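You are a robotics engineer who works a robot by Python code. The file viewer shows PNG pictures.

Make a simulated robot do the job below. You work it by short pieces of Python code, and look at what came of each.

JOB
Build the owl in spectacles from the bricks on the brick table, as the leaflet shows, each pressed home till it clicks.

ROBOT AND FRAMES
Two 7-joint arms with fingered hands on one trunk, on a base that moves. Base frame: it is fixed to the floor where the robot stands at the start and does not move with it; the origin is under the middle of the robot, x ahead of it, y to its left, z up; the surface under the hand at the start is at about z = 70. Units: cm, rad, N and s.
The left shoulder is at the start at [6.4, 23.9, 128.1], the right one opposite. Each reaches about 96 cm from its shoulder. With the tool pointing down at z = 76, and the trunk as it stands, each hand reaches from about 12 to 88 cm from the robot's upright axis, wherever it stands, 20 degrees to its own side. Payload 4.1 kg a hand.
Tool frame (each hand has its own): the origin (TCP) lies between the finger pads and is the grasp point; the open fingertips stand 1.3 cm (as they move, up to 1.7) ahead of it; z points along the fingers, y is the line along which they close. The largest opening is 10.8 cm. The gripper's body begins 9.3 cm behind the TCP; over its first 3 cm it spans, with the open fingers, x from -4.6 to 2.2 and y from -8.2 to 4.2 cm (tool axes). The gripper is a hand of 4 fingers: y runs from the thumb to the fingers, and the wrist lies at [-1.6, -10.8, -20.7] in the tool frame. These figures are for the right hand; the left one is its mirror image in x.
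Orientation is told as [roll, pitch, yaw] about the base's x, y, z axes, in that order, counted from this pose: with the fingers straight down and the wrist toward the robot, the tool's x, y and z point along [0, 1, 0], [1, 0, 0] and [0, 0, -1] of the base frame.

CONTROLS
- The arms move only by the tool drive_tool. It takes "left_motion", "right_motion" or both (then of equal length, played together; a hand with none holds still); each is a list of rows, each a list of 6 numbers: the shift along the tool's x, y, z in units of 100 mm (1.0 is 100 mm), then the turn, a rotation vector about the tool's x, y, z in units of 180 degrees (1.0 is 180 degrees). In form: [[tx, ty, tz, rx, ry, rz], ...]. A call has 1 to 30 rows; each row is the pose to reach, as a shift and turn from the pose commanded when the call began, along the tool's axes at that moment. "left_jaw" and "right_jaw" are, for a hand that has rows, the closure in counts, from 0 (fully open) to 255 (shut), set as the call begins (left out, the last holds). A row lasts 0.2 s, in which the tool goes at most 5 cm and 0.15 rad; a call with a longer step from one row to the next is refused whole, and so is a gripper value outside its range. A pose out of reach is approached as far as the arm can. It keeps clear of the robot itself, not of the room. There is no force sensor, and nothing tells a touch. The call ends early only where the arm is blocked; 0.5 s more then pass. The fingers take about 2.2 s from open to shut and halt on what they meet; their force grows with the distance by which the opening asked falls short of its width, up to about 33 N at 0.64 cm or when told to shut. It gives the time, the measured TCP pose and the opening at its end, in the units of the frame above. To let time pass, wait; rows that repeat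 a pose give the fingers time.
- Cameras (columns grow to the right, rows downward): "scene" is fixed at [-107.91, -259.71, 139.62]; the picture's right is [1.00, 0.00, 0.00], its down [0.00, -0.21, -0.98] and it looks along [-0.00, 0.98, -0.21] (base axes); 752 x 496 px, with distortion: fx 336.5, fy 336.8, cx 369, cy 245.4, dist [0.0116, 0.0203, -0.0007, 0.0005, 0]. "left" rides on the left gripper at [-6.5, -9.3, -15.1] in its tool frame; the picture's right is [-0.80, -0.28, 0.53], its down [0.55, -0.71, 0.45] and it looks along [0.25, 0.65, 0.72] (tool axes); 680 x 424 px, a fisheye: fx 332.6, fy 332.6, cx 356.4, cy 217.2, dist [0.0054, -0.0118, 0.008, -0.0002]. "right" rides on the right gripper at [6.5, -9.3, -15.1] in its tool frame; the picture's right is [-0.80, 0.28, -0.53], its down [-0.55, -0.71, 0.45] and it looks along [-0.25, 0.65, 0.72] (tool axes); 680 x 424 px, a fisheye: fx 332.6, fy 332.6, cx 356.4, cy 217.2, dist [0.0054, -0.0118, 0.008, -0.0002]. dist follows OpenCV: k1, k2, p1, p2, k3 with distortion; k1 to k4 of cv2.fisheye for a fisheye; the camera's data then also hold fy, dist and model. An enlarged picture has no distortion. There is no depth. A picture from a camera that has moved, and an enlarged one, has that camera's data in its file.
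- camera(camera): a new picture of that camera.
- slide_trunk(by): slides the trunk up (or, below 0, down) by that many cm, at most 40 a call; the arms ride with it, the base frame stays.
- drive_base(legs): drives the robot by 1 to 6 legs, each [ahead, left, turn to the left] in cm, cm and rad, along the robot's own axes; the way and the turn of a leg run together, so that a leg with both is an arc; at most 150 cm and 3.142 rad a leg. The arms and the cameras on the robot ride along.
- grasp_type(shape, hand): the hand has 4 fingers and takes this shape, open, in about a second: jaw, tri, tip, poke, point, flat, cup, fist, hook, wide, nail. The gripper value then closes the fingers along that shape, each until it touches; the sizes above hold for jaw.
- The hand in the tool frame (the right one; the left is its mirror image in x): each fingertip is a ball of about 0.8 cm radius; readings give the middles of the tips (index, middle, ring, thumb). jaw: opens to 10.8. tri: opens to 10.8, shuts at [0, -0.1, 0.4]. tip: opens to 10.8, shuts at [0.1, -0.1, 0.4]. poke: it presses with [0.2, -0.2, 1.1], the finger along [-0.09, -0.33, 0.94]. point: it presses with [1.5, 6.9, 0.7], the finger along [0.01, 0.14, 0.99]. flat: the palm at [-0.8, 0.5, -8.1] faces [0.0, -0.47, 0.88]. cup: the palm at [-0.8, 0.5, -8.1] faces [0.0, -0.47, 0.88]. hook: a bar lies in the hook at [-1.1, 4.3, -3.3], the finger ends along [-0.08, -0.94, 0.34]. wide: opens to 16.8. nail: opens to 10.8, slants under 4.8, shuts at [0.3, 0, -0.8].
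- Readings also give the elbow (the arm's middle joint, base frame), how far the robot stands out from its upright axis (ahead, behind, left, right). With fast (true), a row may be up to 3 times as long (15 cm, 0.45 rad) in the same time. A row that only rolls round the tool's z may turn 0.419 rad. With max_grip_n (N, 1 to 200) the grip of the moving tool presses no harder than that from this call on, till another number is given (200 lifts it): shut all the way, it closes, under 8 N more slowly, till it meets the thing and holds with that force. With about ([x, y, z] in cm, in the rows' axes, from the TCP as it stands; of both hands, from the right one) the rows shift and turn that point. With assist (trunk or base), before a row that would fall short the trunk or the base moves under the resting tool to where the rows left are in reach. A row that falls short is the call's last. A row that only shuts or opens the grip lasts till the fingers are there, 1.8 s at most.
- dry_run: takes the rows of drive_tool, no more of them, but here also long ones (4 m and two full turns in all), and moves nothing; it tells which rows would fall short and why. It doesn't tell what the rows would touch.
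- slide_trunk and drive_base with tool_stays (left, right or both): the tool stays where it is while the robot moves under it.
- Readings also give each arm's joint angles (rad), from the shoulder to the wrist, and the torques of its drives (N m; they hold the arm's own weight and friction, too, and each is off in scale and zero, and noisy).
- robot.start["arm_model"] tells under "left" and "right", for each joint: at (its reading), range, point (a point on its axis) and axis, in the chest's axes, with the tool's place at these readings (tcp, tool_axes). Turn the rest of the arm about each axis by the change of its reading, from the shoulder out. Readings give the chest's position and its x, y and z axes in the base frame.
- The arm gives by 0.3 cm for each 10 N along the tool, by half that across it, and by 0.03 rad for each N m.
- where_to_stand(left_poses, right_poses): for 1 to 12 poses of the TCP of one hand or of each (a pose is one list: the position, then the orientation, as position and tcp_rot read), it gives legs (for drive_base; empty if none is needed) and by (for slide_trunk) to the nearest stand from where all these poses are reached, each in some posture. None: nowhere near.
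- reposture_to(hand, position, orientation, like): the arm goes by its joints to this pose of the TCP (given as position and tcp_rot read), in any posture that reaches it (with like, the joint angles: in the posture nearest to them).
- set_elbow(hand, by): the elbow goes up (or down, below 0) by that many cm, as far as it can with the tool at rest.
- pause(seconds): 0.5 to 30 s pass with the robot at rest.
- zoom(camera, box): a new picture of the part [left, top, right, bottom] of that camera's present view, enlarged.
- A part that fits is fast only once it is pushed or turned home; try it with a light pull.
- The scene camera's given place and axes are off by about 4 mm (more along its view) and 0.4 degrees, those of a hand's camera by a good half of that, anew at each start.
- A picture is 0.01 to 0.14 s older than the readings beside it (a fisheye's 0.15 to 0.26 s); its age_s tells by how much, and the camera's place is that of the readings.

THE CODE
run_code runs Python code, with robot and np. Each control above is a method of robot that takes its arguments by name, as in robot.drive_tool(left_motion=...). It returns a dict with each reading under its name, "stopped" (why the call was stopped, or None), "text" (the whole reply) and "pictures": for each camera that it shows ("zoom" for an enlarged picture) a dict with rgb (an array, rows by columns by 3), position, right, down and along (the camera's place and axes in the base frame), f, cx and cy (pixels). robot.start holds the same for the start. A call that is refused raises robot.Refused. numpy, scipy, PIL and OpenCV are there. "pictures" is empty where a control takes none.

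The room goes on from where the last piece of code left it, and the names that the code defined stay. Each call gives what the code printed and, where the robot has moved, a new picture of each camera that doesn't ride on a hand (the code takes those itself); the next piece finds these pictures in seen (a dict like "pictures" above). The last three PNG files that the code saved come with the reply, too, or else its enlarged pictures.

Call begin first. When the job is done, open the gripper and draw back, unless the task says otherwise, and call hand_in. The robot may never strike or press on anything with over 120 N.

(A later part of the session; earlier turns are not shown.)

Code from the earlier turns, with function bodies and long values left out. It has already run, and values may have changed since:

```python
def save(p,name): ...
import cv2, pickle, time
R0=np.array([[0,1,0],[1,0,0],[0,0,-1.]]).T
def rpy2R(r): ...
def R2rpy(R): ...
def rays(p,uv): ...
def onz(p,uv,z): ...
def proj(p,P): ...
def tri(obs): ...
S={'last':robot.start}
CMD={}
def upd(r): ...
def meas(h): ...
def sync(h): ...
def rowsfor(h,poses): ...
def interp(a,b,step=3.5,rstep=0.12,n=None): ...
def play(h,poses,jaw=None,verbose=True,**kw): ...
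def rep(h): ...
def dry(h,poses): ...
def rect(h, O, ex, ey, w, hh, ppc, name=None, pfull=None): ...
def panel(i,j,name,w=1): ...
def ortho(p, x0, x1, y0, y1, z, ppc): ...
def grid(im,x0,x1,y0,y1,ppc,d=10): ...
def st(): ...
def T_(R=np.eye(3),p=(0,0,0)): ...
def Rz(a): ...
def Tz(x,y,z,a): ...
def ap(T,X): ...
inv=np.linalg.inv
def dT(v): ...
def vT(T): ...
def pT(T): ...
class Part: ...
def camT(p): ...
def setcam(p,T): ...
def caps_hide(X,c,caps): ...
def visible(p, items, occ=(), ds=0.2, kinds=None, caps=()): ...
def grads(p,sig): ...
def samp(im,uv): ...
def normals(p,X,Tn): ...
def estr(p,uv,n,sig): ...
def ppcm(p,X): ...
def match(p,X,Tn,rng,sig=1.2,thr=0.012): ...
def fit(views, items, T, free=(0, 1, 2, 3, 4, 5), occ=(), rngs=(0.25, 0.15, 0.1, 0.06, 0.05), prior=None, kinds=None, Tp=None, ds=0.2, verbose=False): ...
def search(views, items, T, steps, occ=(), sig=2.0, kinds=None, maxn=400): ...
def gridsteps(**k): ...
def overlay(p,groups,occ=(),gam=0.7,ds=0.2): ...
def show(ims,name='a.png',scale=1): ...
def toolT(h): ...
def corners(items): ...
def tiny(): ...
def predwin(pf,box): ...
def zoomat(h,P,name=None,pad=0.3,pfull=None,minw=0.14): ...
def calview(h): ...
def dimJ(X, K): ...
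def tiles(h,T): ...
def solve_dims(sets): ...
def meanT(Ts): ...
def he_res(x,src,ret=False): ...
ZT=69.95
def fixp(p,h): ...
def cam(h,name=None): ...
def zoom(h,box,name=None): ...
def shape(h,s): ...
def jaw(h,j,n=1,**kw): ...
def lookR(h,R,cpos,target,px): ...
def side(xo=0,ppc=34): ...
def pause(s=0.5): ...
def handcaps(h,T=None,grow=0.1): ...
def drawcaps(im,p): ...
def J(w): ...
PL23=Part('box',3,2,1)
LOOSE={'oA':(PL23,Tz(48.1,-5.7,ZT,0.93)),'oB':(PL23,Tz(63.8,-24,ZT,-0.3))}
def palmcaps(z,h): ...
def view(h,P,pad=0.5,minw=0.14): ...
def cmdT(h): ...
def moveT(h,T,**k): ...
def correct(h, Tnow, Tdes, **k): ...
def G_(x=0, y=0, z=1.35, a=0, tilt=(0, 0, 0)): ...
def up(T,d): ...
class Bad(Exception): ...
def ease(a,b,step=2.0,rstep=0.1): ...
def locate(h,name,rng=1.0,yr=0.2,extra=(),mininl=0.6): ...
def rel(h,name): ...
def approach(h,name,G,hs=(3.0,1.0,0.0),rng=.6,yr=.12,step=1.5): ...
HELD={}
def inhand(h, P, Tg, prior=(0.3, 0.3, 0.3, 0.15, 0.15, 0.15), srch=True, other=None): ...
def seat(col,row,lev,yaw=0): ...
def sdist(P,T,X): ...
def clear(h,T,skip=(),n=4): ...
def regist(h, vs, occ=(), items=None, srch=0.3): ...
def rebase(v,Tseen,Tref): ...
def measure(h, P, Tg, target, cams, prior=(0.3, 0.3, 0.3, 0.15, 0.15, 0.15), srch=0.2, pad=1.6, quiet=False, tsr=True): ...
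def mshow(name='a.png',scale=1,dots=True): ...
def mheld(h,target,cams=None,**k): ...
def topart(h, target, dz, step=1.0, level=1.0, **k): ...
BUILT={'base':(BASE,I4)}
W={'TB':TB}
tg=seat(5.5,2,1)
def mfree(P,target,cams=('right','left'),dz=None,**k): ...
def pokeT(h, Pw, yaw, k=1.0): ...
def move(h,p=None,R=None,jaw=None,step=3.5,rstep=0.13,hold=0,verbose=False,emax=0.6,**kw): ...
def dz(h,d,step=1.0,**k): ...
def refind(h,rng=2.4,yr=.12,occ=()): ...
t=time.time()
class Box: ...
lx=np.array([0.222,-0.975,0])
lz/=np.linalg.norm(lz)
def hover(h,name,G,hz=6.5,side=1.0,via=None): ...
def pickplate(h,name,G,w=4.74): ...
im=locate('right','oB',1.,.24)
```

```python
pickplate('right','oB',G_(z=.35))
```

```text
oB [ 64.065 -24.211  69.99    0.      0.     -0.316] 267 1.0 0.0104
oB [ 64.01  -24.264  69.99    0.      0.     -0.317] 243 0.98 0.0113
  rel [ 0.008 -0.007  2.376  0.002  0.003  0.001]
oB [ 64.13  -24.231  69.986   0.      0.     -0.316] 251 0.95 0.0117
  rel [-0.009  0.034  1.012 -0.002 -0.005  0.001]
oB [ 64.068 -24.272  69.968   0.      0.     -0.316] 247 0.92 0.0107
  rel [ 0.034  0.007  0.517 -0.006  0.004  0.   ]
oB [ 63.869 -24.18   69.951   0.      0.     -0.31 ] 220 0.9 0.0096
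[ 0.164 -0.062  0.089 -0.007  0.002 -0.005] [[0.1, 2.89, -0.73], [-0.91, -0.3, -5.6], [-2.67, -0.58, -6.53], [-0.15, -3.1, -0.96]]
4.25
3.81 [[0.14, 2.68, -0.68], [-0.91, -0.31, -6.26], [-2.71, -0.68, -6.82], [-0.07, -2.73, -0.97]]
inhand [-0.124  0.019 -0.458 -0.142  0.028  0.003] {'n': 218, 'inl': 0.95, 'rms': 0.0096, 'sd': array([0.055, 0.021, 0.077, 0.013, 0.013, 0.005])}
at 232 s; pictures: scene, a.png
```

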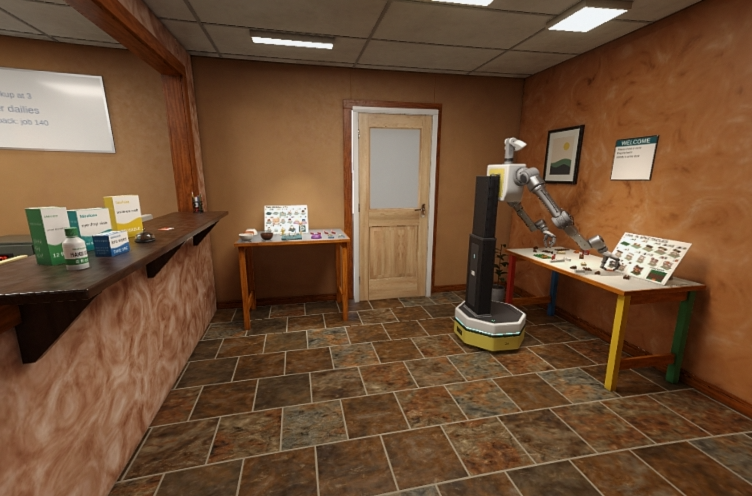

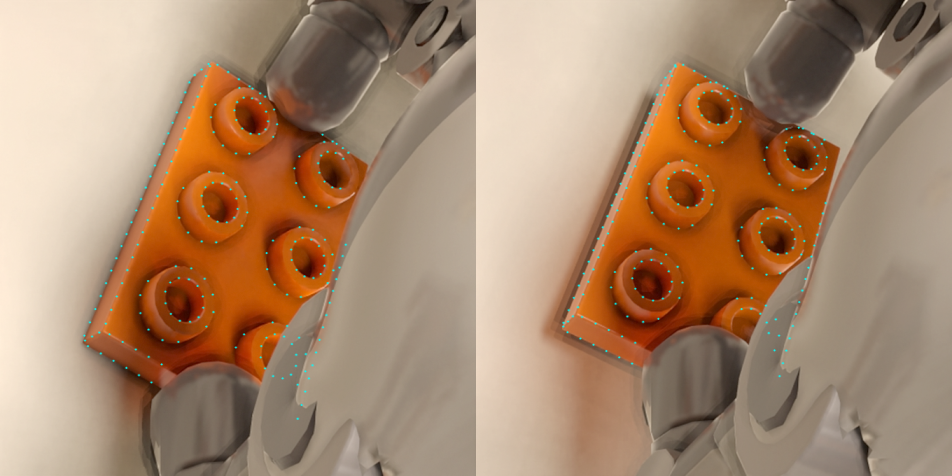

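```python
def carry(h,target,hz=1.5,zc=None):
    Tt=W['TB']@target@inv(HELD[h][2]); print('place',pT(Tt@T_(R0.T)),clear(h,up(Tt,.3)))
    zc=max(zc or 0,Tt[2,3]+hz+3,78.5)
    if CMD[h][0][2]<zc: dz(h,zc-CMD[h][0][2],2)
    move(h,np.r_[Tt[:2,3],zc],Tt[:3,:3],step=3); moveT(h,up(Tt,hz),step=1.5); pause()
def setdown(h,target,dzs=(0.7,0.55),tol=.08,cams=None):
    for d in dzs:
        topart(h,target,d,step=.5); pause(); E=mheld(h,target,cams,quiet=True)
    for i in range(3):
        e=pT(E)
        if np.hypot(e[0],e[1])<tol and np.abs(e[3:5]).max()<.025 and abs(e[5])<.015: break
        topart(h,target,dzs[-1],step=.5); pause(); E=mheld(h,target,cams,quiet=True)
    return E
tg=seat(1.5,2,1)
carry('right',tg); E=mheld('right',tg); E=setdown('right',tg)
dz('right',0.3-E[2,3],.2); pause(); E=mheld('right',tg,quiet=True); mshow(scale=.7)
```

```text
place [39.646 25.549 71.043  0.142 -0.027  0.159] [(0.38, 'M:base'), (1.36, 'table'), (3.77, 'M:oA'), (5.77, 'rA')]
   right model [40.735 22.657 70.039  0.167] 958 0.85   left model [40.764 22.827 70.037  0.171] 1455 0.8
  part-seat [ 0.356  0.147  2.012 -0.005  0.005 -0.009] 312 0.38 sd [0.022 0.019 0.031]
Traceback (most recent call last):
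  File "code47", line 16, in <module>
    carry('right',tg); E=mheld('right',tg); E=setdown('right',tg)
                         ~~~~~^^^^^^^^^^^^
Bad: part fit
at 243 s; pictures: scene, bad.png
```

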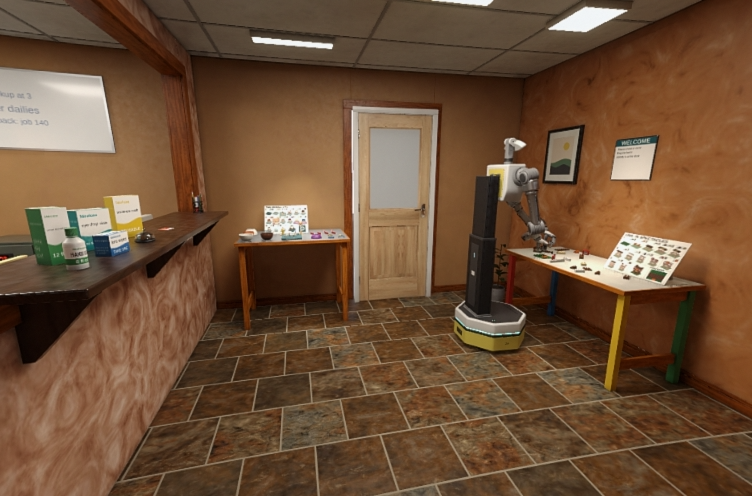

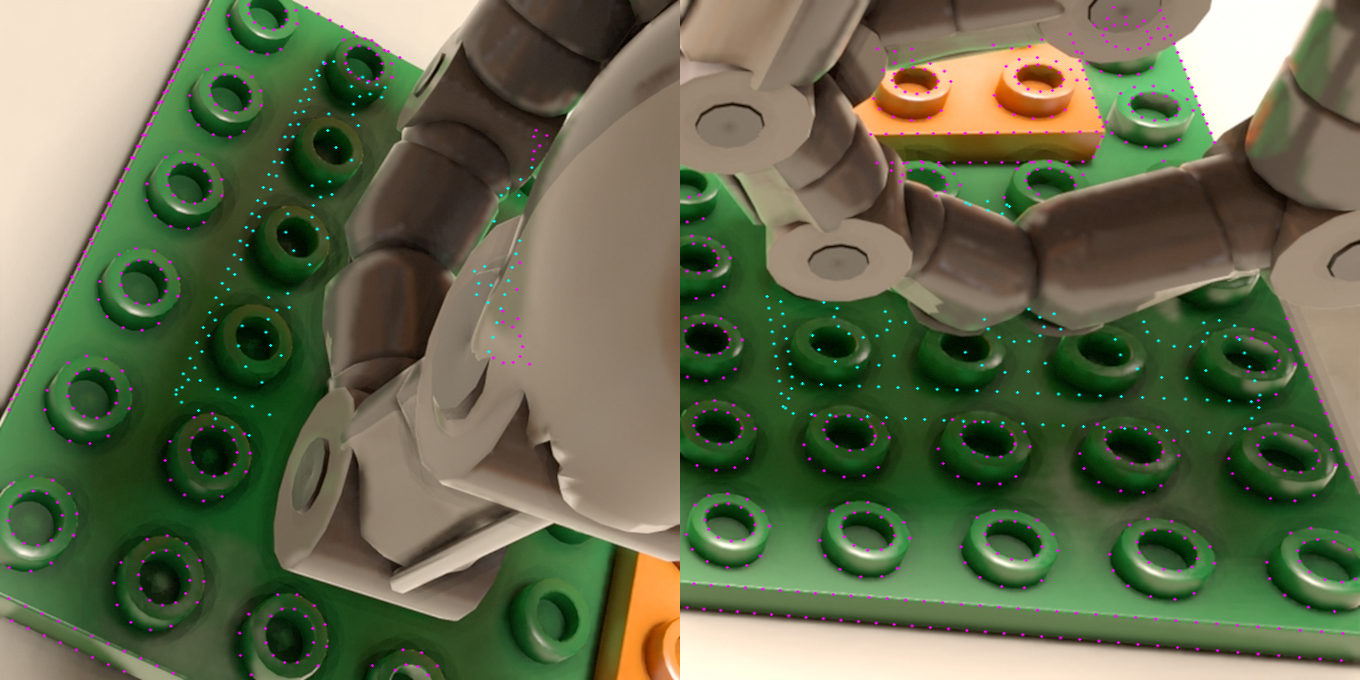

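```python
HELD.pop('right'); dz('right',9,2); pause()
zoom('scene',[535,232,635,298],'a.png'); cam('left','b.png'); cam('right','c.png');
```

```text
at 245 s; pictures: scene, a.png, b.png, c.png
```

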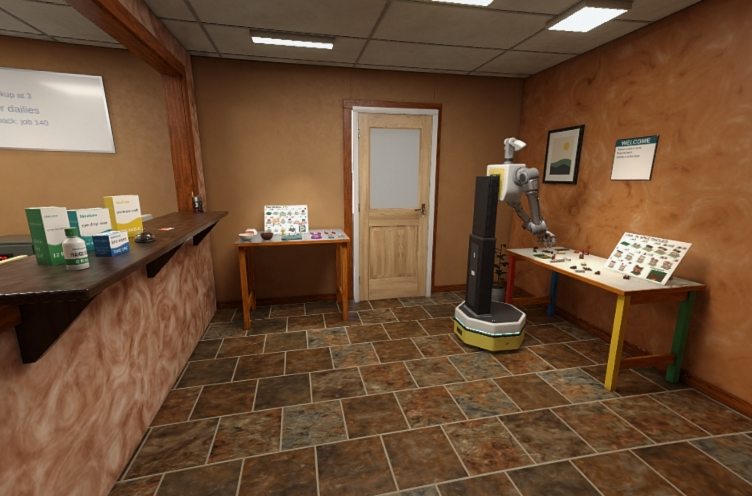

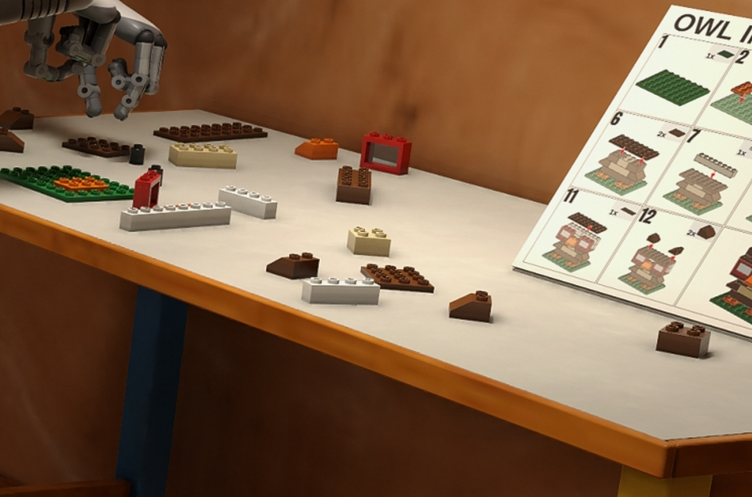

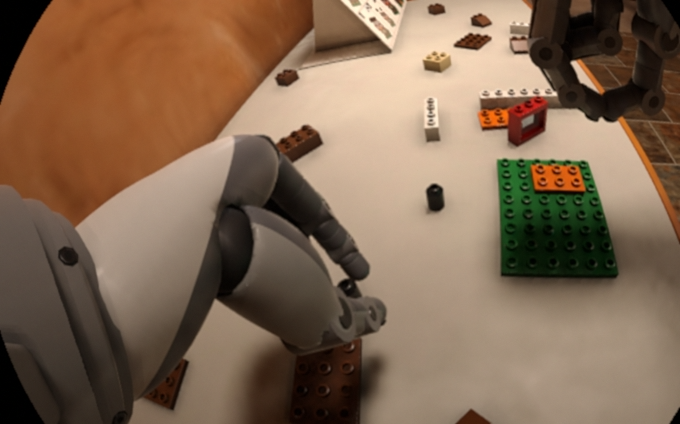

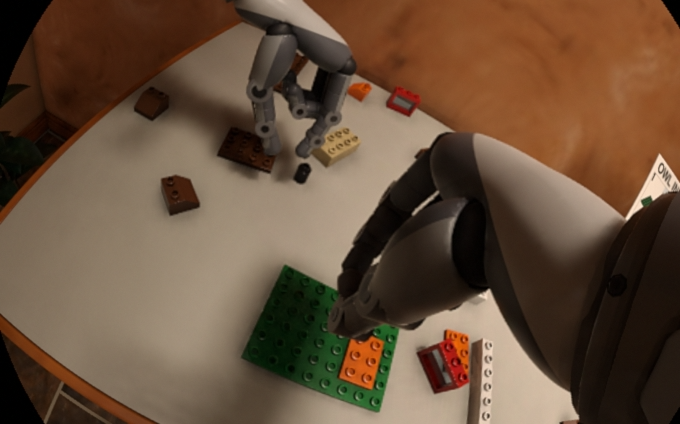

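```python
shape('right','tip'); jaw('right',J(6.2))
move('right',[45,7,81],[0,0,0.171]); pause()
pf=cam('right'); im,_=ortho(pf,34,54,0,20,70.6,30); grid(im,34,54,0,20,30,d=2).save('b.png')
ims=[locate('right',n,.8,.2,mininl=0) for n in ('gB','w18')]; show(ims,scale=.6)
```

```text
gB [43.762 11.801 69.967  0.     0.    -0.701] 219 0.99 0.0099
w18 [43.536  5.31  69.978  0.     0.    -1.326] 429 0.86 0.0138
at 250 s; pictures: scene, b.png, a.png
```

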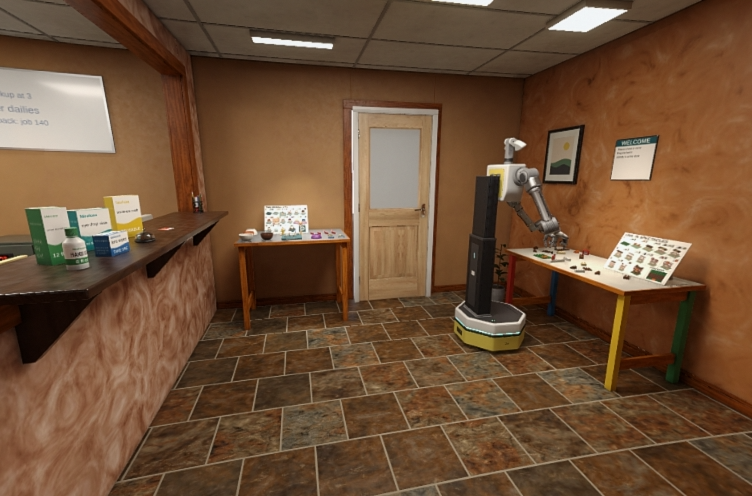

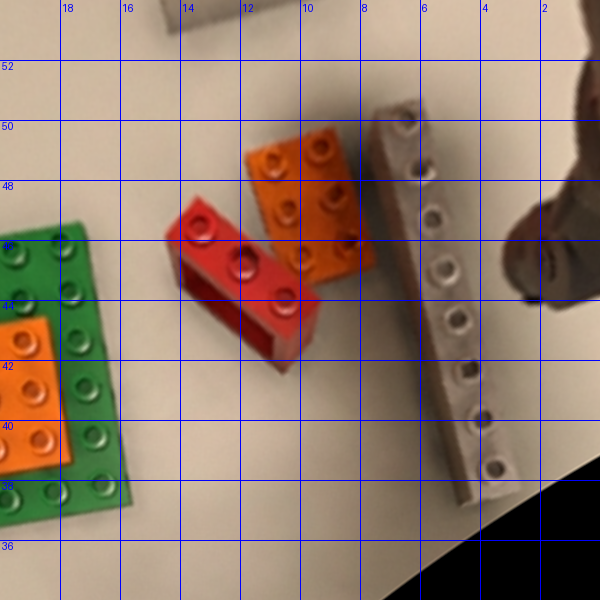

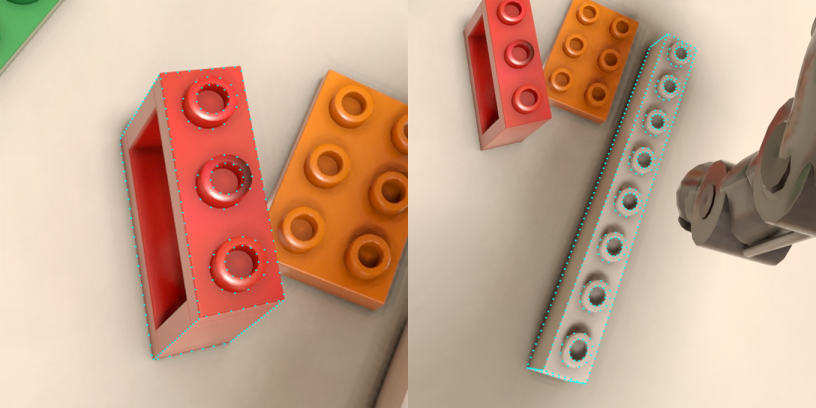

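```python
LOOSE['oB']=(PL23,Tz(47,9.7,ZT,.29)); locate('right','oB',.5,.1)
def pick(h,name,G,w,force=12,lift=3,prior=(.3,.3,.1,.1,.1,.15)):
    print(clear(h,LOOSE[name][1]@G,skip=[name]))
    im=approach(h,name,G,hs=(3.0,0))
    P=LOOSE[name][0]; Tg=inv(S['v'+h]['tool'])@LOOSE[name][1]
    jaw(h,255,max_grip_n=force); pause()
    dz(h,lift,1.); pause(); print(S['last'][h+'_width'],S['last'][h+'_fingertips'])
    L,im2=inhand(h,P,Tg,prior=prior); show([im,im2],scale=.7)
    if S['last'][h+'_width']<w-.8: raise Bad('lost')
    HELD[h]=(name,P,L); LOOSE.pop(name)
G=G_(z=3.3,a=np.pi/2)
hover('right','gB',G,hz=6); pick('right','gB',G,4.74)
```

```text
oB [47.078  9.572 69.965  0.     0.     0.299] 267 0.9 0.0115
every row is in reach
[(2.15, 'table'), (2.2, 'w18'), (2.52, 'M:base'), (3.12, 'oB')]
gB [43.852 11.805 69.978  0.     0.    -0.702] 219 0.99 0.0099
gB [43.924 11.758 69.984  0.     0.    -0.701] 210 0.99 0.0118
  rel [-0.064  0.032  6.38  -0.001 -0.003  1.573]
gB [43.847 11.658 69.985  0.     0.    -0.699] 212 0.95 0.012
  rel [ 0.062 -0.01   3.239  0.005  0.002  1.565]
4.24 [[-0.05, 2.51, 0.28], [-0.95, -0.2, -6.39], [-2.69, -0.43, -7.08], [-0.25, -3.27, 0.29]]
inhand [-0.386  0.075 -3.181  0.008 -0.006 -1.564] {'n': 192, 'inl': 0.96, 'rms': 0.0093, 'sd': array([0.025, 0.048, 0.061, 0.008, 0.004, 0.004])}
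at 263 s; pictures: scene, a.png
```

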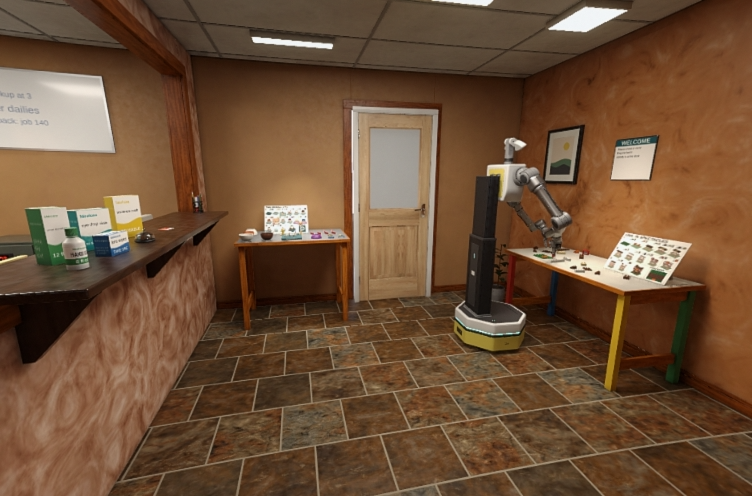

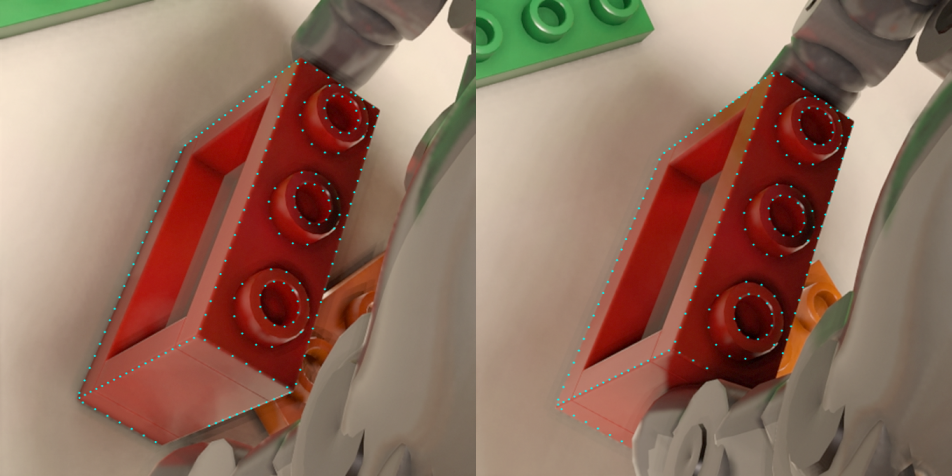

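```python
def putdown(h,Tp,wopen,zc=1.5):
    n,P,L=HELD[h]; Tt=Tp@inv(L); print('put',clear(h,Tt))
    z0=max(CMD[h][0][2],Tt[2,3]+zc)
    if z0>CMD[h][0][2]: dz(h,z0-CMD[h][0][2],1.5)
    move(h,np.r_[Tt[:2,3],z0],Tt[:3,:3],step=2.5); moveT(h,up(Tt,.8),step=1.2); pause()
    L,im=inhand(h,P,L); correct(h,S['v'+h]['tool'],up(Tp@inv(L),-.05),step=.3); pause()
    jaw(h,J(wopen)); pause(); HELD.pop(h); LOOSE[n]=(P,Tp); dz(h,1.5,.7); dz(h,4,1.5); pause()
    return locate(h,n,.6,.12)
im=putdown('right',Tz(68,3,ZT,-0.7),6.2,zc=4)
T=LOOSE['gB'][1]
move('right',CMD['right'][0]+[2,-3,0]); pause()
pf=cam('right'); locate('right','gB',.3,.04); T=LOOSE['gB'][1]
a,_=rect('right',ap(T,[-1.5,2.8,0.64]),T[:3,0],-T[:3,1],3,5.6,100)
cv2.line(a,(150,0),(150,999),(0,255,255),1);cv2.line(a,(73,0),(73,999),(0,255,0),1)
show([im,view('right',corners([LOOSE['gB']]))['rgb'],a],scale=.8)
```

```text
put [(2.06, 'table'), (6.81, 't22'), (8.0, 'b26'), (9.04, 'leaflet')]
inhand [-0.469  0.116 -3.108 -0.001 -0.008 -1.565] {'n': 192, 'inl': 0.98, 'rms': 0.0074, 'sd': array([0.024, 0.041, 0.063, 0.007, 0.005, 0.004])}
gB [67.881  3.072 69.972  0.     0.    -0.697] 219 1.0 0.0084
gB [67.97   3.034 69.977  0.     0.    -0.695] 219 1.0 0.0087
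at 279 s; pictures: scene, a.png
```

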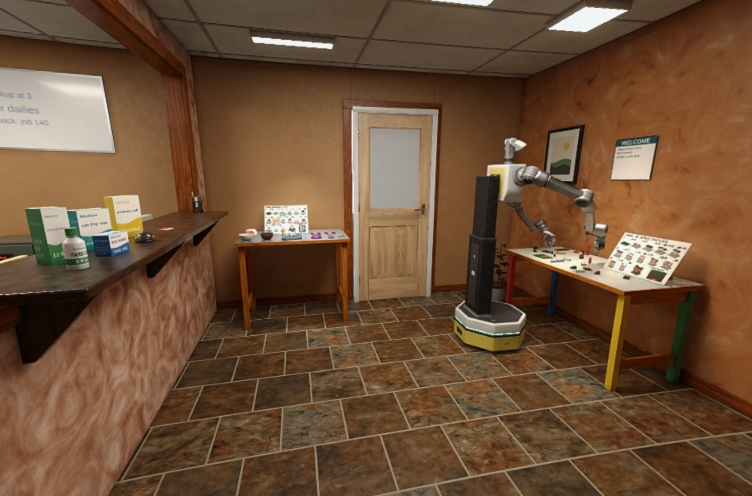

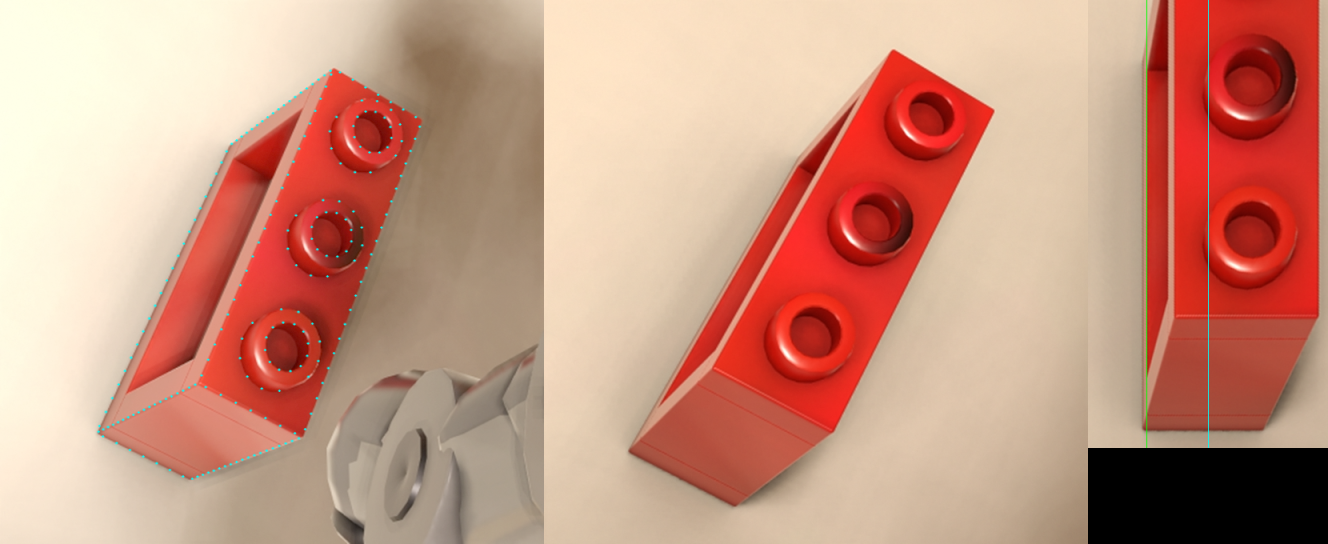

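```python
move('right',[62.5,7.5,78.5]); pause(); im=locate('right','gB',.3,.04); T=LOOSE['gB'][1]; v=S['vright']
def winlines(v,T):
    im=((v['rgb']/255.)**.7*255).astype(np.uint8)
    for x,c in ((-.77,(0,255,0)),(0,(0,255,255))):
        q=proj(v,ap(T,[[x,-1.9,.62],[x,1.9,.62],[x,1.9,3.3],[x,-1.9,3.3]])); cv2.polylines(im,[q.astype(np.int32)],True,c,1)
    return im
show([winlines(v,T)],scale=.8)
shape('right','tri'); jaw('right',J(5.7))
hover('right','oB',G_(z=1.3),hz=6); im=locate('right','oB',.5,.1); print(clear('right',LOOSE['oB'][1]@G_(z=1.3),skip=['oB']))
```

```text
gB [67.195  3.13  69.95   0.     0.    -0.51 ] 24 0.42 0.0144
Traceback (most recent call last):
  File "code52", line 2, in <module>
    move('right',[62.5,7.5,78.5]); pause(); im=locate('right','gB',.3,.04); T=LOOSE['gB'][1]; v=S['vright']
                                               ~~~~~~^^^^^^^^^^^^^^^^^^^^^
  File "code31", line 25, in locate
    if info['inl']<mininl: show([im],'bad.png'); raise Bad('fit')
                                                 ^^^^^^^^^^^^^^^^
Bad: fit
at 282 s; pictures: scene, bad.png
```

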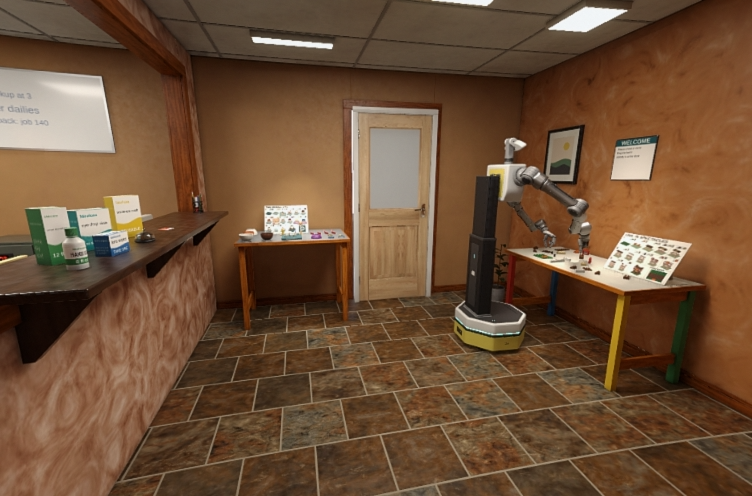

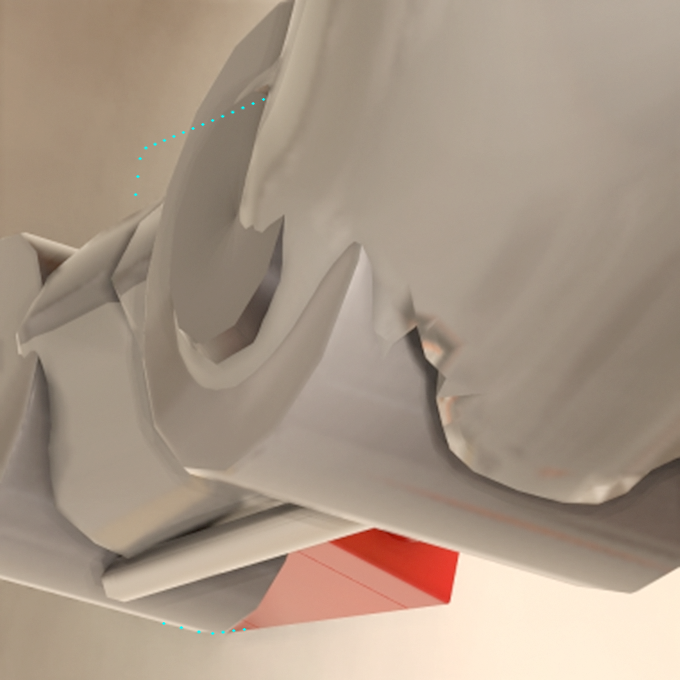

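```python
def winlines(v,T):
    im=((v['rgb']/255.)**.7*255).astype(np.uint8); sg=np.sign(ap(inv(T),v['position'])[0])
    for x,c in ((.77*sg,(0,255,0)),(0,(0,255,255))):
        q=proj(v,ap(T,[[x,-1.9,.62],[x,1.9,.62],[x,1.9,3.3],[x,-1.9,3.3]])); cv2.polylines(im,[q.astype(np.int32)],True,c,1)
    return im
shape('right','nail'); jaw('right',J(5.5),max_grip_n=5)
hover('right','oB',G_(z=.35),hz=6); im=locate('right','oB',.5,.1); print(clear('right',LOOSE['oB'][1]@G_(z=.1),skip=['oB']))
locate('right','gB',.3,.04,mininl=0); show([winlines(S['vright'],LOOSE['gB'][1]),im],scale=.8)
```

```text
every row is in reach
oB [47.103  9.619 69.982  0.     0.     0.298] 267 0.98 0.0108
[(-0.26, 'table'), (0.58, 'wA'), (0.85, 'w18'), (6.86, 'M:base')]
Traceback (most recent call last):
  File "code53", line 9, in <module>
    locate('right','gB',.3,.04,mininl=0); show([winlines(S['vright'],LOOSE['gB'][1]),im],scale=.8)
    ~~~~~~^^^^^^^^^^^^^^^^^^^^^^^^^^^^^^
  File "code31", line 23, in locate
    T,info=fit(vs,[(P,I4)],T,free=(0,1,2,5) if P.kind!='round' else (0,1,2),prior=[9,9,.05,1,1,1],rngs=(.15,.1,.06,.05))
           ~~~^^^^^^^^^^^^^^^^^^^^^^^^^^^^^^^^^^^^^^^^^^^^^^^^^^^^^^^^^^^^^^^^^^^^^^^^^^^^^^^^^^^^^^^^^^^^^^^^^^^^^^^^^^
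ValueError: need at least one array to concatenate
at 289 s; pictures: scene, 640_zoom.png, 642_zoom.png
```

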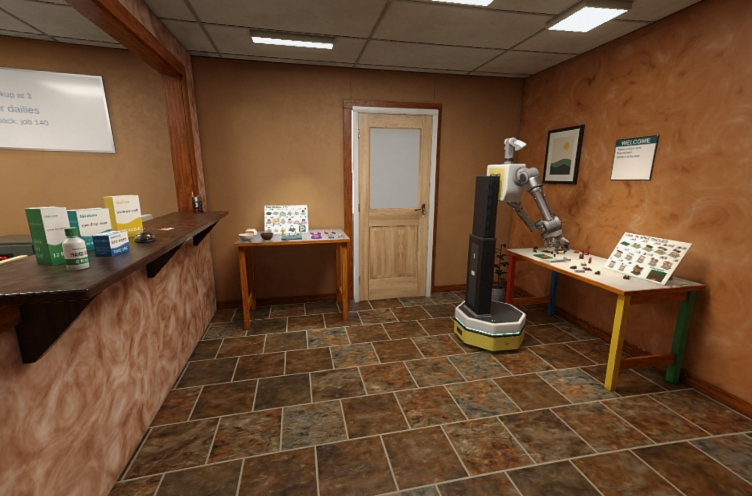

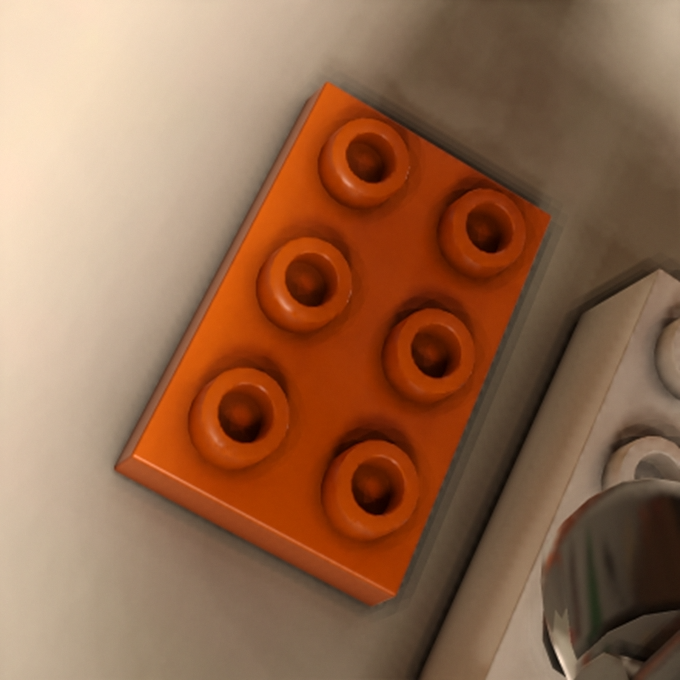

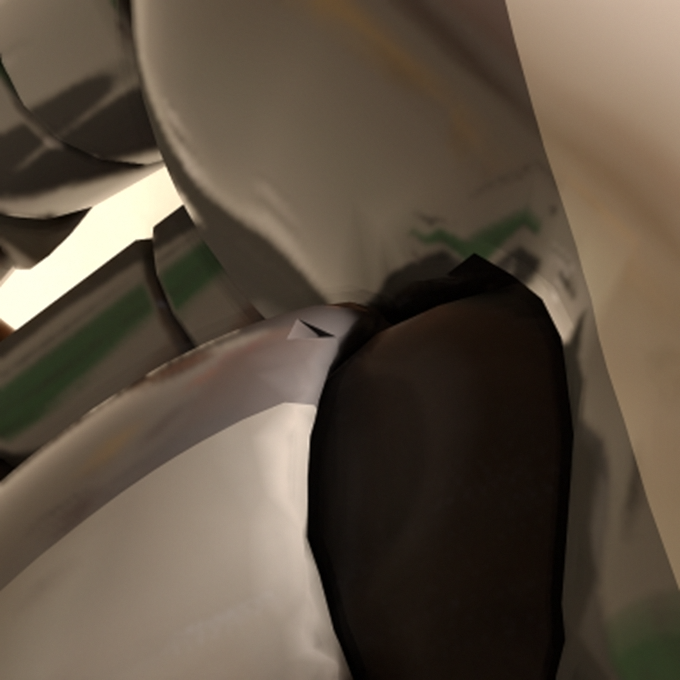

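```python
def pickplate(h,name,G,w=4.74,f=3,lift=2.2):
    im=approach(h,name,G,hs=(2.0,0.7,0))
    dz(h,-0.4,.3,jaw=J(w+.3),max_grip_n=f,emax=1); pause()
    im=locate(h,name,.3,.04); print(rel(h,name),S['last'][h+'_fingertips'])
    P=LOOSE[name][0]; Tg=inv(S['v'+h]['tool'])@LOOSE[name][1]
    print(jaw(h,255,max_grip_n=f)[0]); pause()
    dz(h,lift+.3,.5); pause(); print(S['last'][h+'_width'],S['last'][h+'_fingertips'])
    L,im2=inhand(h,P,Tg@T_(p=(0,0,-.2)),prior=(.3,.3,.3,.3,.3,.15)); show([im,im2],scale=.7)
    if S['last'][h+'_width']<w-1.5: raise Bad('lost')
    HELD[h]=(name,P,L); LOOSE.pop(name)
pickplate('right','oB',G_(z=.35),lift=2.5)
```

```text
oB [47.104  9.62  69.978  0.     0.     0.298] 267 0.99 0.011
oB [47.173  9.515 69.981  0.     0.     0.298] 240 0.92 0.0132
  rel [-0.037  0.042  2.31  -0.003  0.003  0.001]
oB [47.084  9.53  69.972  0.     0.     0.295] 247 0.91 0.0117
  rel [ 0.046 -0.105  1.087 -0.005 -0.003  0.003]
oB [47.051  9.558 69.976  0.     0.     0.296] 244 0.88 0.0123
  rel [ 0.114  0.035  0.481  0.004 -0.001 -0.003]
oB [47.179  9.641 69.959  0.     0.     0.296] 231 0.87 0.0118
[ 0.164  0.115  0.405  0.005 -0.004 -0.002] [[-0.02, 3.31, -0.47], [-1.04, -0.37, -5.71], [-2.74, -0.72, -6.45], [-0.12, -3.36, -0.59]]
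5.29
0.25 [[0.27, 0.96, -0.71], [-0.97, -0.37, -5.06], [-2.67, -0.63, -6.02], [0.15, -1.25, -0.92]]
inhand [-0.408  0.373 -0.804 -0.073 -0.089  0.03 ] {'n': 146, 'inl': 0.53, 'rms': 0.0114, 'sd': array([0.077, 0.039, 0.165, 0.028, 0.04 , 0.011])}
Traceback (most recent call last):
  File "code54", line 12, in <module>
    pickplate('right','oB',G_(z=.35),lift=2.5)
    ~~~~~~~~~^^^^^^^^^^^^^^^^^^^^^^^^^^^^^^^^^
  File "code54", line 10, in pickplate
    if S['last'][h+'_width']<w-1.5: raise Bad('lost')
                                    ^^^^^^^^^^^^^^^^^
Bad: lost
at 298 s; pictures: scene, a.png
```

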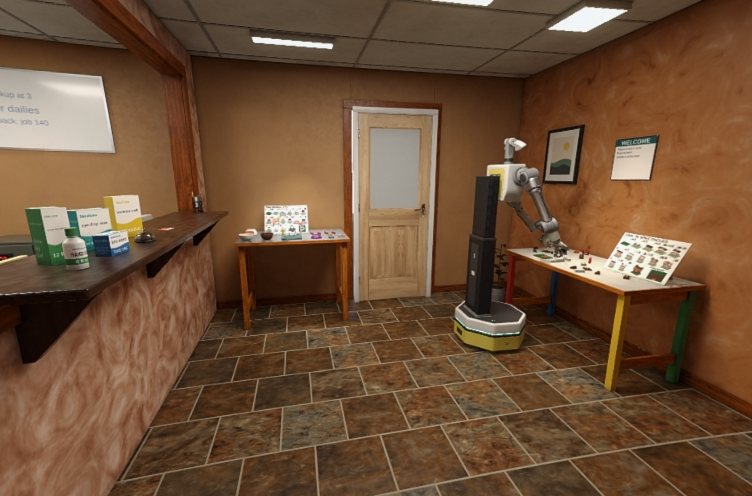

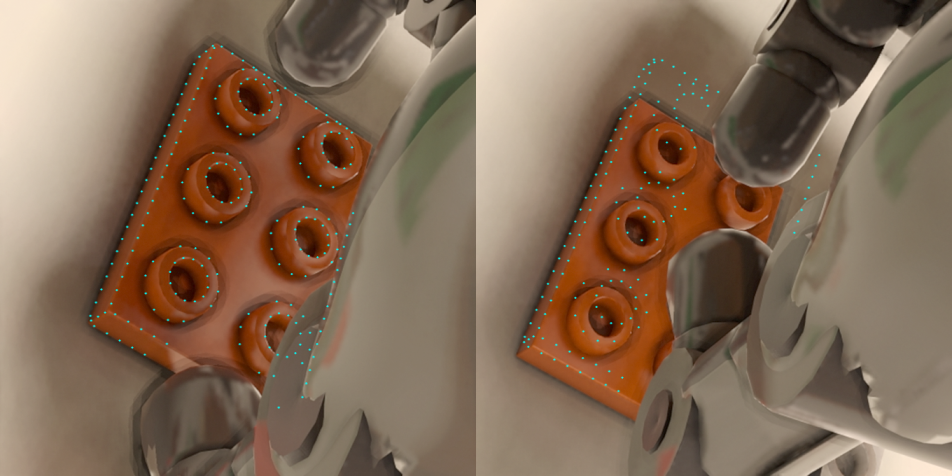

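```python
dz('right',2); jaw('right',J(5.5),max_grip_n=5); pause()
pickplate('right','oB',G_(z=.35),f=5,lift=2.5)
```

```text
oB [47.099  9.579 69.966  0.     0.     0.297] 242 0.95 0.0128
oB [47.121  9.62  69.979  0.     0.     0.297] 242 0.95 0.0132
  rel [-0.103 -0.065  2.359  0.002  0.002  0.004]
oB [47.103  9.598 69.965  0.     0.     0.297] 246 0.9 0.0109
  rel [ 0.048  0.01   0.973 -0.    -0.005 -0.004]
oB [47.108  9.475 69.983  0.     0.     0.296] 241 0.88 0.0125
  rel [ 0.137  0.043  0.482  0.003 -0.     0.005]
oB [47.076  9.625 69.964  0.     0.     0.299] 219 0.83 0.013
[ 0.175 -0.047  0.091  0.001  0.003  0.002] [[0.12, 2.82, -0.84], [-0.89, -0.43, -5.6], [-2.68, -0.69, -6.57], [-0.15, -3.05, -0.86]]
4.28
4.05 [[0.11, 2.7, -0.8], [-0.9, -0.33, -6.17], [-2.63, -0.52, -7.0], [-0.1, -2.89, -0.9]]
inhand [-0.216 -0.023 -0.298 -0.103  0.012 -0.008] {'n': 214, 'inl': 0.88, 'rms': 0.0103, 'sd': array([0.059, 0.025, 0.084, 0.015, 0.013, 0.005])}
at 310 s; pictures: scene, a.png
```

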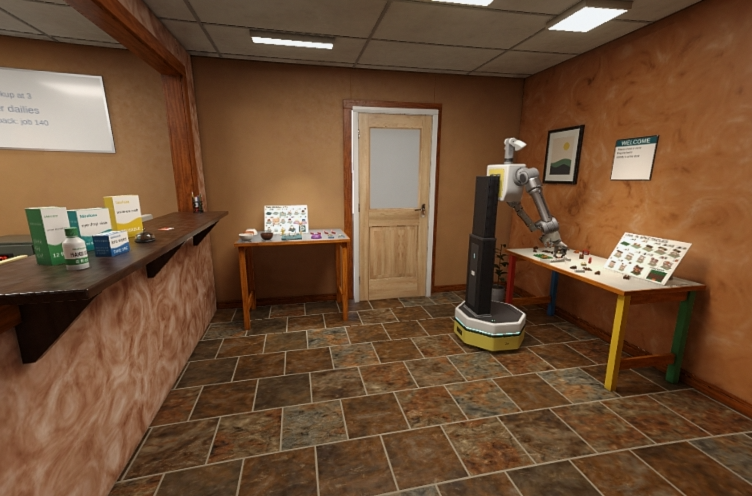

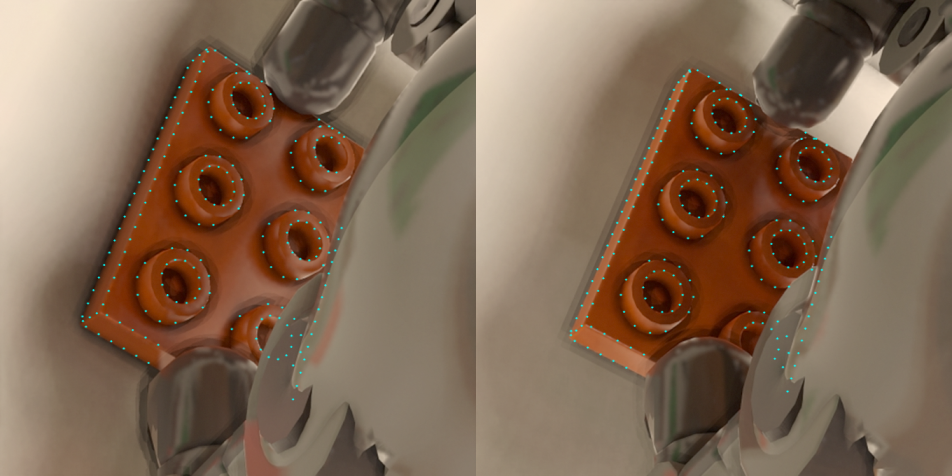

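```python
Tt=W['TB']@tg@inv(HELD['right'][2]); print(meas('right')[0],Tt[:3,3])
move('right',np.r_[Tt[:2,3],CMD['right'][0][2]+.1],Tt[:3,:3],step=1.5); pause(); print(S['last']['right_width'])
E=mheld('right',tg); E=setdown('right',tg,dzs=(.6,))
dz('right',0.27-E[2,3],.2); pause(); E=mheld('right',tg,quiet=True); mshow(scale=.7)
```

```text
[47.08  9.7  72.69] [39.623 25.708 70.892]
4.01
   right model [40.698 22.635 70.032  0.168] 751 0.88   left model [40.765 22.709 70.034  0.171] 1394 0.73
  part-seat [-0.008 -0.069  1.745 -0.022 -0.013  0.01 ] 503 0.87 sd [0.008 0.008 0.011]
  part-seat [ 0.054  0.001  0.589 -0.007 -0.005  0.004] 506 0.89 sd [0.008 0.008 0.011]
  part-seat [-0.002  0.003  0.363  0.008 -0.002 -0.001] 505 0.9 sd [0.008 0.008 0.011]
at 318 s; pictures: scene, a.png
```

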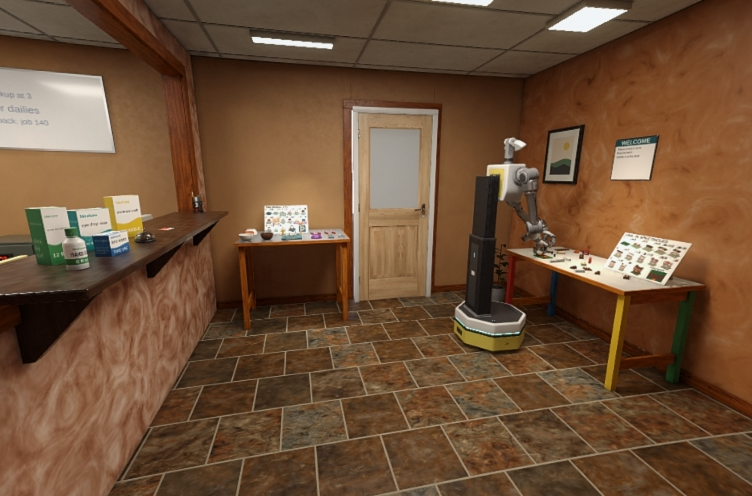

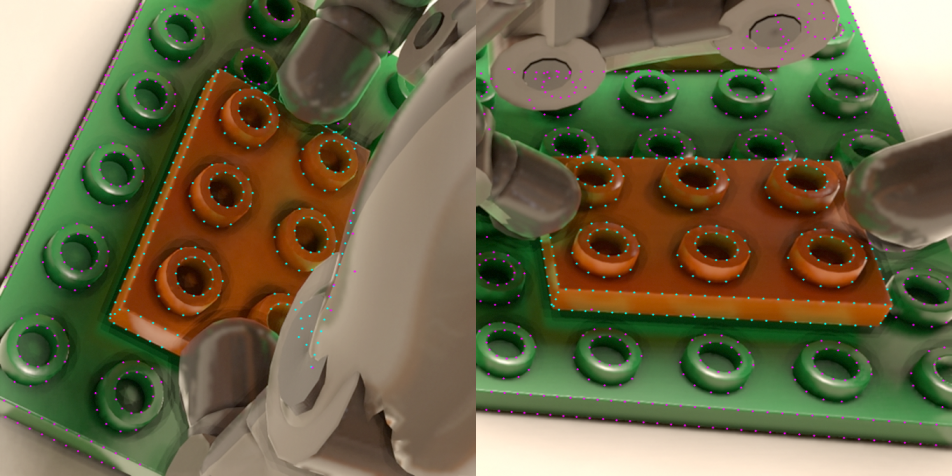

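```python
def release(h,w,up1=1.,up2=4.):
    dz(h,.08,.2,emax=1.5); jaw(h,J(w)); pause(); dz(h,up1,.5); dz(h,up2,1.5); pause(); return HELD.pop(h)
def other(h): return 'left' if h=='right' else 'right'
def tipw(h,m,frame): 
    return ap(inv(m['Tref']@frame)@m['tool'],S['last'][h+'_fingertips'][0])
def mf(h,P,target,cams=None,**k):
    Tg=W['TB']@target@W['last']['E']
    return measure(h,P,Tg,target,cams or (h,other(h)),**k)
def press(h,P,target,xy=(0,0),yaw=None,k=1.0,top=None,zmax=1.3,cams=None,step=.3,extra=.12,done=None):
    yaw=pT(W['TB'])[5] if yaw is None else yaw; top=P.H if top is None else top
    if S['last'][h+'_shape']!='poke': shape(h,'poke'); pause(1)
    def Tp(): return pokeT(h,ap(W['last']['Tref']@target@W['last']['E'],[xy[0],xy[1],top]),yaw,k)
    print('clear',clear(h,up(Tp(),-.4)))
    z0=max(CMD[h][0][2],Tp()[2,3]+2.5); move(h,np.r_[Tp()[:2,3],z0],Tp()[:3,:3],step=2); moveT(h,up(Tp(),.7),step=1.2); pause()
    E=mf(h,P,target,cams,quiet=True); z00=W['last']['tool'][2,3]-CMD[h][0][2]
    correct(h,W['last']['tool'],up(Tp(),-.15),step=.4,emax=2); pause(); ok=False
    for i in range(9):
        E=mf(h,P,target,cams,quiet=True,tsr=False); m=W['last']; ze=m['tool'][2,3]-CMD[h][0][2]-z00
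        zz=ap(E,[xy[0],xy[1],0])[2]
        print('     tip',tipw(h,m,target),'give %.2f'%ze,'base',pT(W['TB'])[[0,1,5]])
        if zz<(0.045 if done is None else done): ok=True; break
        if ze>zmax: break
        dz(h,-min(step,max(.15,zz+.05)),.3,emax=2.5); pause()
    if ok and extra: dz(h,-extra,.2,emax=2.5); pause(); ze+=extra
    return ok,ze
release('right',5.2); E=mf('right',PL23,tg)
ok,ze=press('right',PL23,tg); print(ok,ze)
for i in range(4):
    E=mf('right',PL23,tg,quiet=True,tsr=False); print('     tip',tipw('right',W['last'],tg),'base',pT(W['TB'])[[0,1,5]],S['last']['right_fingertips'][0])
    dz('right',.3,.2,emax=2.5); pause()
mshow(scale=.7)
```

```text
right model [40.823 22.656 70.061  0.175] 977 0.86   left model [40.843 22.713 70.048  0.177] 1694 0.83
  part-seat [-0.     0.004  0.363  0.01   0.    -0.001] 565 0.92 sd [0.006 0.008 0.01 ]
clear [(0.26, 'M:base'), (1.25, 'table'), (4.11, 'M:oA'), (9.01, 'rA')]
  part-seat [-0.003  0.002  0.352  0.006 -0.001  0.   ] 497 0.92 sd [0.007 0.008 0.01 ]
  part-seat [-0.004  0.006  0.326  0.022  0.008  0.001] 443 0.88 sd [0.007 0.009 0.011]
     tip [ 0.143 -0.013  1.859] give 0.12 base [40.803 22.599  0.173]
  part-seat [-0.004  0.003  0.317  0.021  0.006  0.001] 445 0.89 sd [0.007 0.009 0.01 ]
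     tip [ 0.12  -0.057  1.85 ] give 0.30 base [40.862 22.649  0.172]
  part-seat [-0.003  0.     0.282  0.011  0.002  0.001] 434 0.88 sd [0.008 0.009 0.011]
     tip [0.031 0.025 1.68 ] give 0.51 base [40.841 22.599  0.172]
  part-seat [-0.001  0.015  0.21  -0.011 -0.041 -0.005] 427 0.75 sd [0.01  0.01  0.015]
     tip [-0.085  0.145  1.531] give 0.67 base [40.839 22.679  0.172]
  part-seat [-0.007 -0.004  0.009 -0.002  0.001  0.   ] 428 0.89 sd [0.007 0.009 0.011]
     tip [0.235 0.035 1.273] give 0.71 base [40.798 22.606  0.173]
True 0.8299121978656768
  part-seat [-0.008 -0.006  0.006 -0.003  0.001  0.   ] 432 0.9 sd [0.007 0.009 0.011]
     tip [0.103 0.008 1.37 ] base [40.868 22.617  0.173] [0.19, 0.08, 0.29]
  part-seat [-0.007 -0.004  0.008 -0.003  0.001  0.001] 430 0.89 sd [0.007 0.009 0.011]
     tip [0.08  0.033 1.263] base [40.928 22.595  0.171] [0.21, 0.04, 0.41]
Traceback (most recent call last):
  File "code57", line 30, in <module>
    E=mf('right',PL23,tg,quiet=True,tsr=False); print('     tip',tipw('right',W['last'],tg),'base',pT(W['TB'])[[0,1,5]],S['last']['right_fingertips'][0])
  File "code57", line 9, in mf
    return measure(h,P,Tg,target,cams or (h,other(h)),**k)
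Bad: model fit
at 340 s; pictures: scene, bad.png
```

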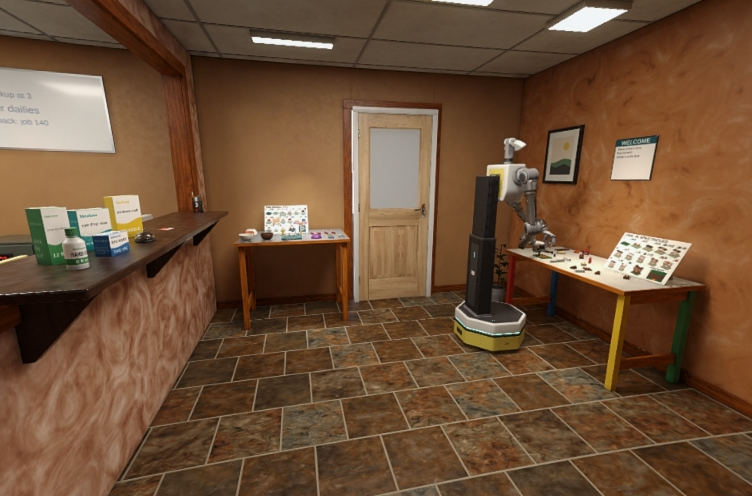

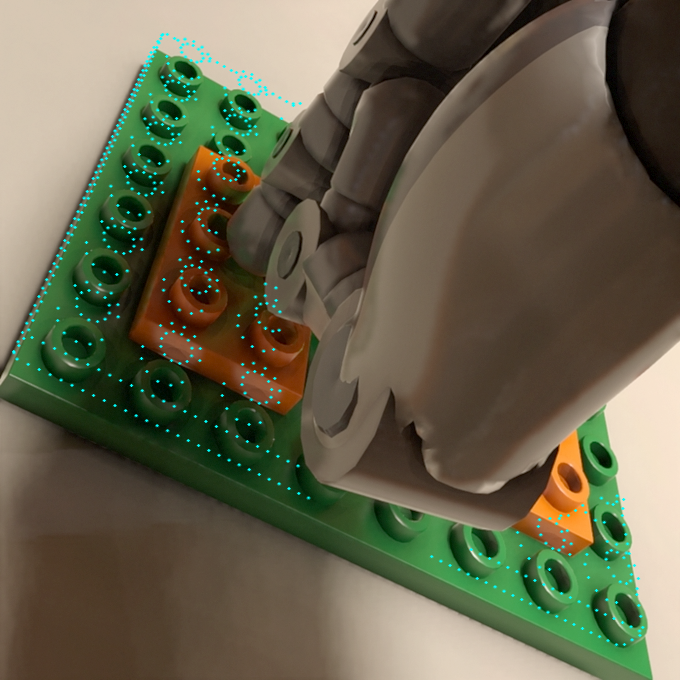

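```python
rep('right'); print(S['last']['right_fingertips'],S['last']['right_joint torques']); st()
BUILT['oB']=(PL23,tg)
refind('left',1.5,.08)
print(ap(inv(W['TB']@tg)@toolT('right'),S['last']['right_fingertips'][0]))
dz('right',.3,.2,emax=2.5); pause(); rep('right'); print(S['last']['right_fingertips'][0]); refind('left',1.,.04)
dz('right',4,1); pause(); rep('right'); refind('left',1.,.04); tiny()
```

```text
right t 340.2 pos [39.65 25.35 72.29] rpy [ 0.097 -0.341  0.155] w 0.01 err [0.195 0.022 0.649] [ 0.004 -0.003 -0.   ]
[[0.39, -0.5, 0.1], [-0.98, -0.45, -5.07], [-2.75, -0.74, -6.01], [0.58, -0.39, -4.36]] [4.55, -4.32, -0.05, 3.71, 0.4, 0.31, -0.18]
left [51.77 36.2  76.4 ] [-0.336 -0.065 -0.862] q [ 0.824  0.555 -1.67   0.731 -0.291  0.686  1.573] elb [24.11, 54.73, 115.82] w 1.34
right [39.65 25.35 72.29] [ 0.097 -0.341  0.155] q [ 0.155  0.099 -1.218  1.145 -0.974 -0.946  1.871] elb [13.33, -10.4, 99.91] w 0.01
chest [-4.69, 11.6, 138.02] [-5.14, 11.48, 0.177]
refind [40.287 22.763 70.069 -0.002  0.001  0.168] 1088 0.78
[ 0.16  -0.139  1.475]
right t 341.7 pos [39.36 25.46 72.28] rpy [ 0.098 -0.339  0.156] w 0.01 err [-0.095  0.132  0.339] [ 0.004 -0.001  0.001]
[0.38, -0.26, 0.17]
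refind [40.384 22.711 70.076 -0.002  0.001  0.167] 1113 0.78
right t 344.0 pos [39.39 25.25 76.2 ] rpy [ 0.096 -0.337  0.156] w 0.01 err [-0.065 -0.078  0.259] [0.002 0.001 0.001]
refind [40.662 22.723 70.084 -0.002  0.     0.163] 1387 0.79
at 344 s; pictures: scene, t.png
```

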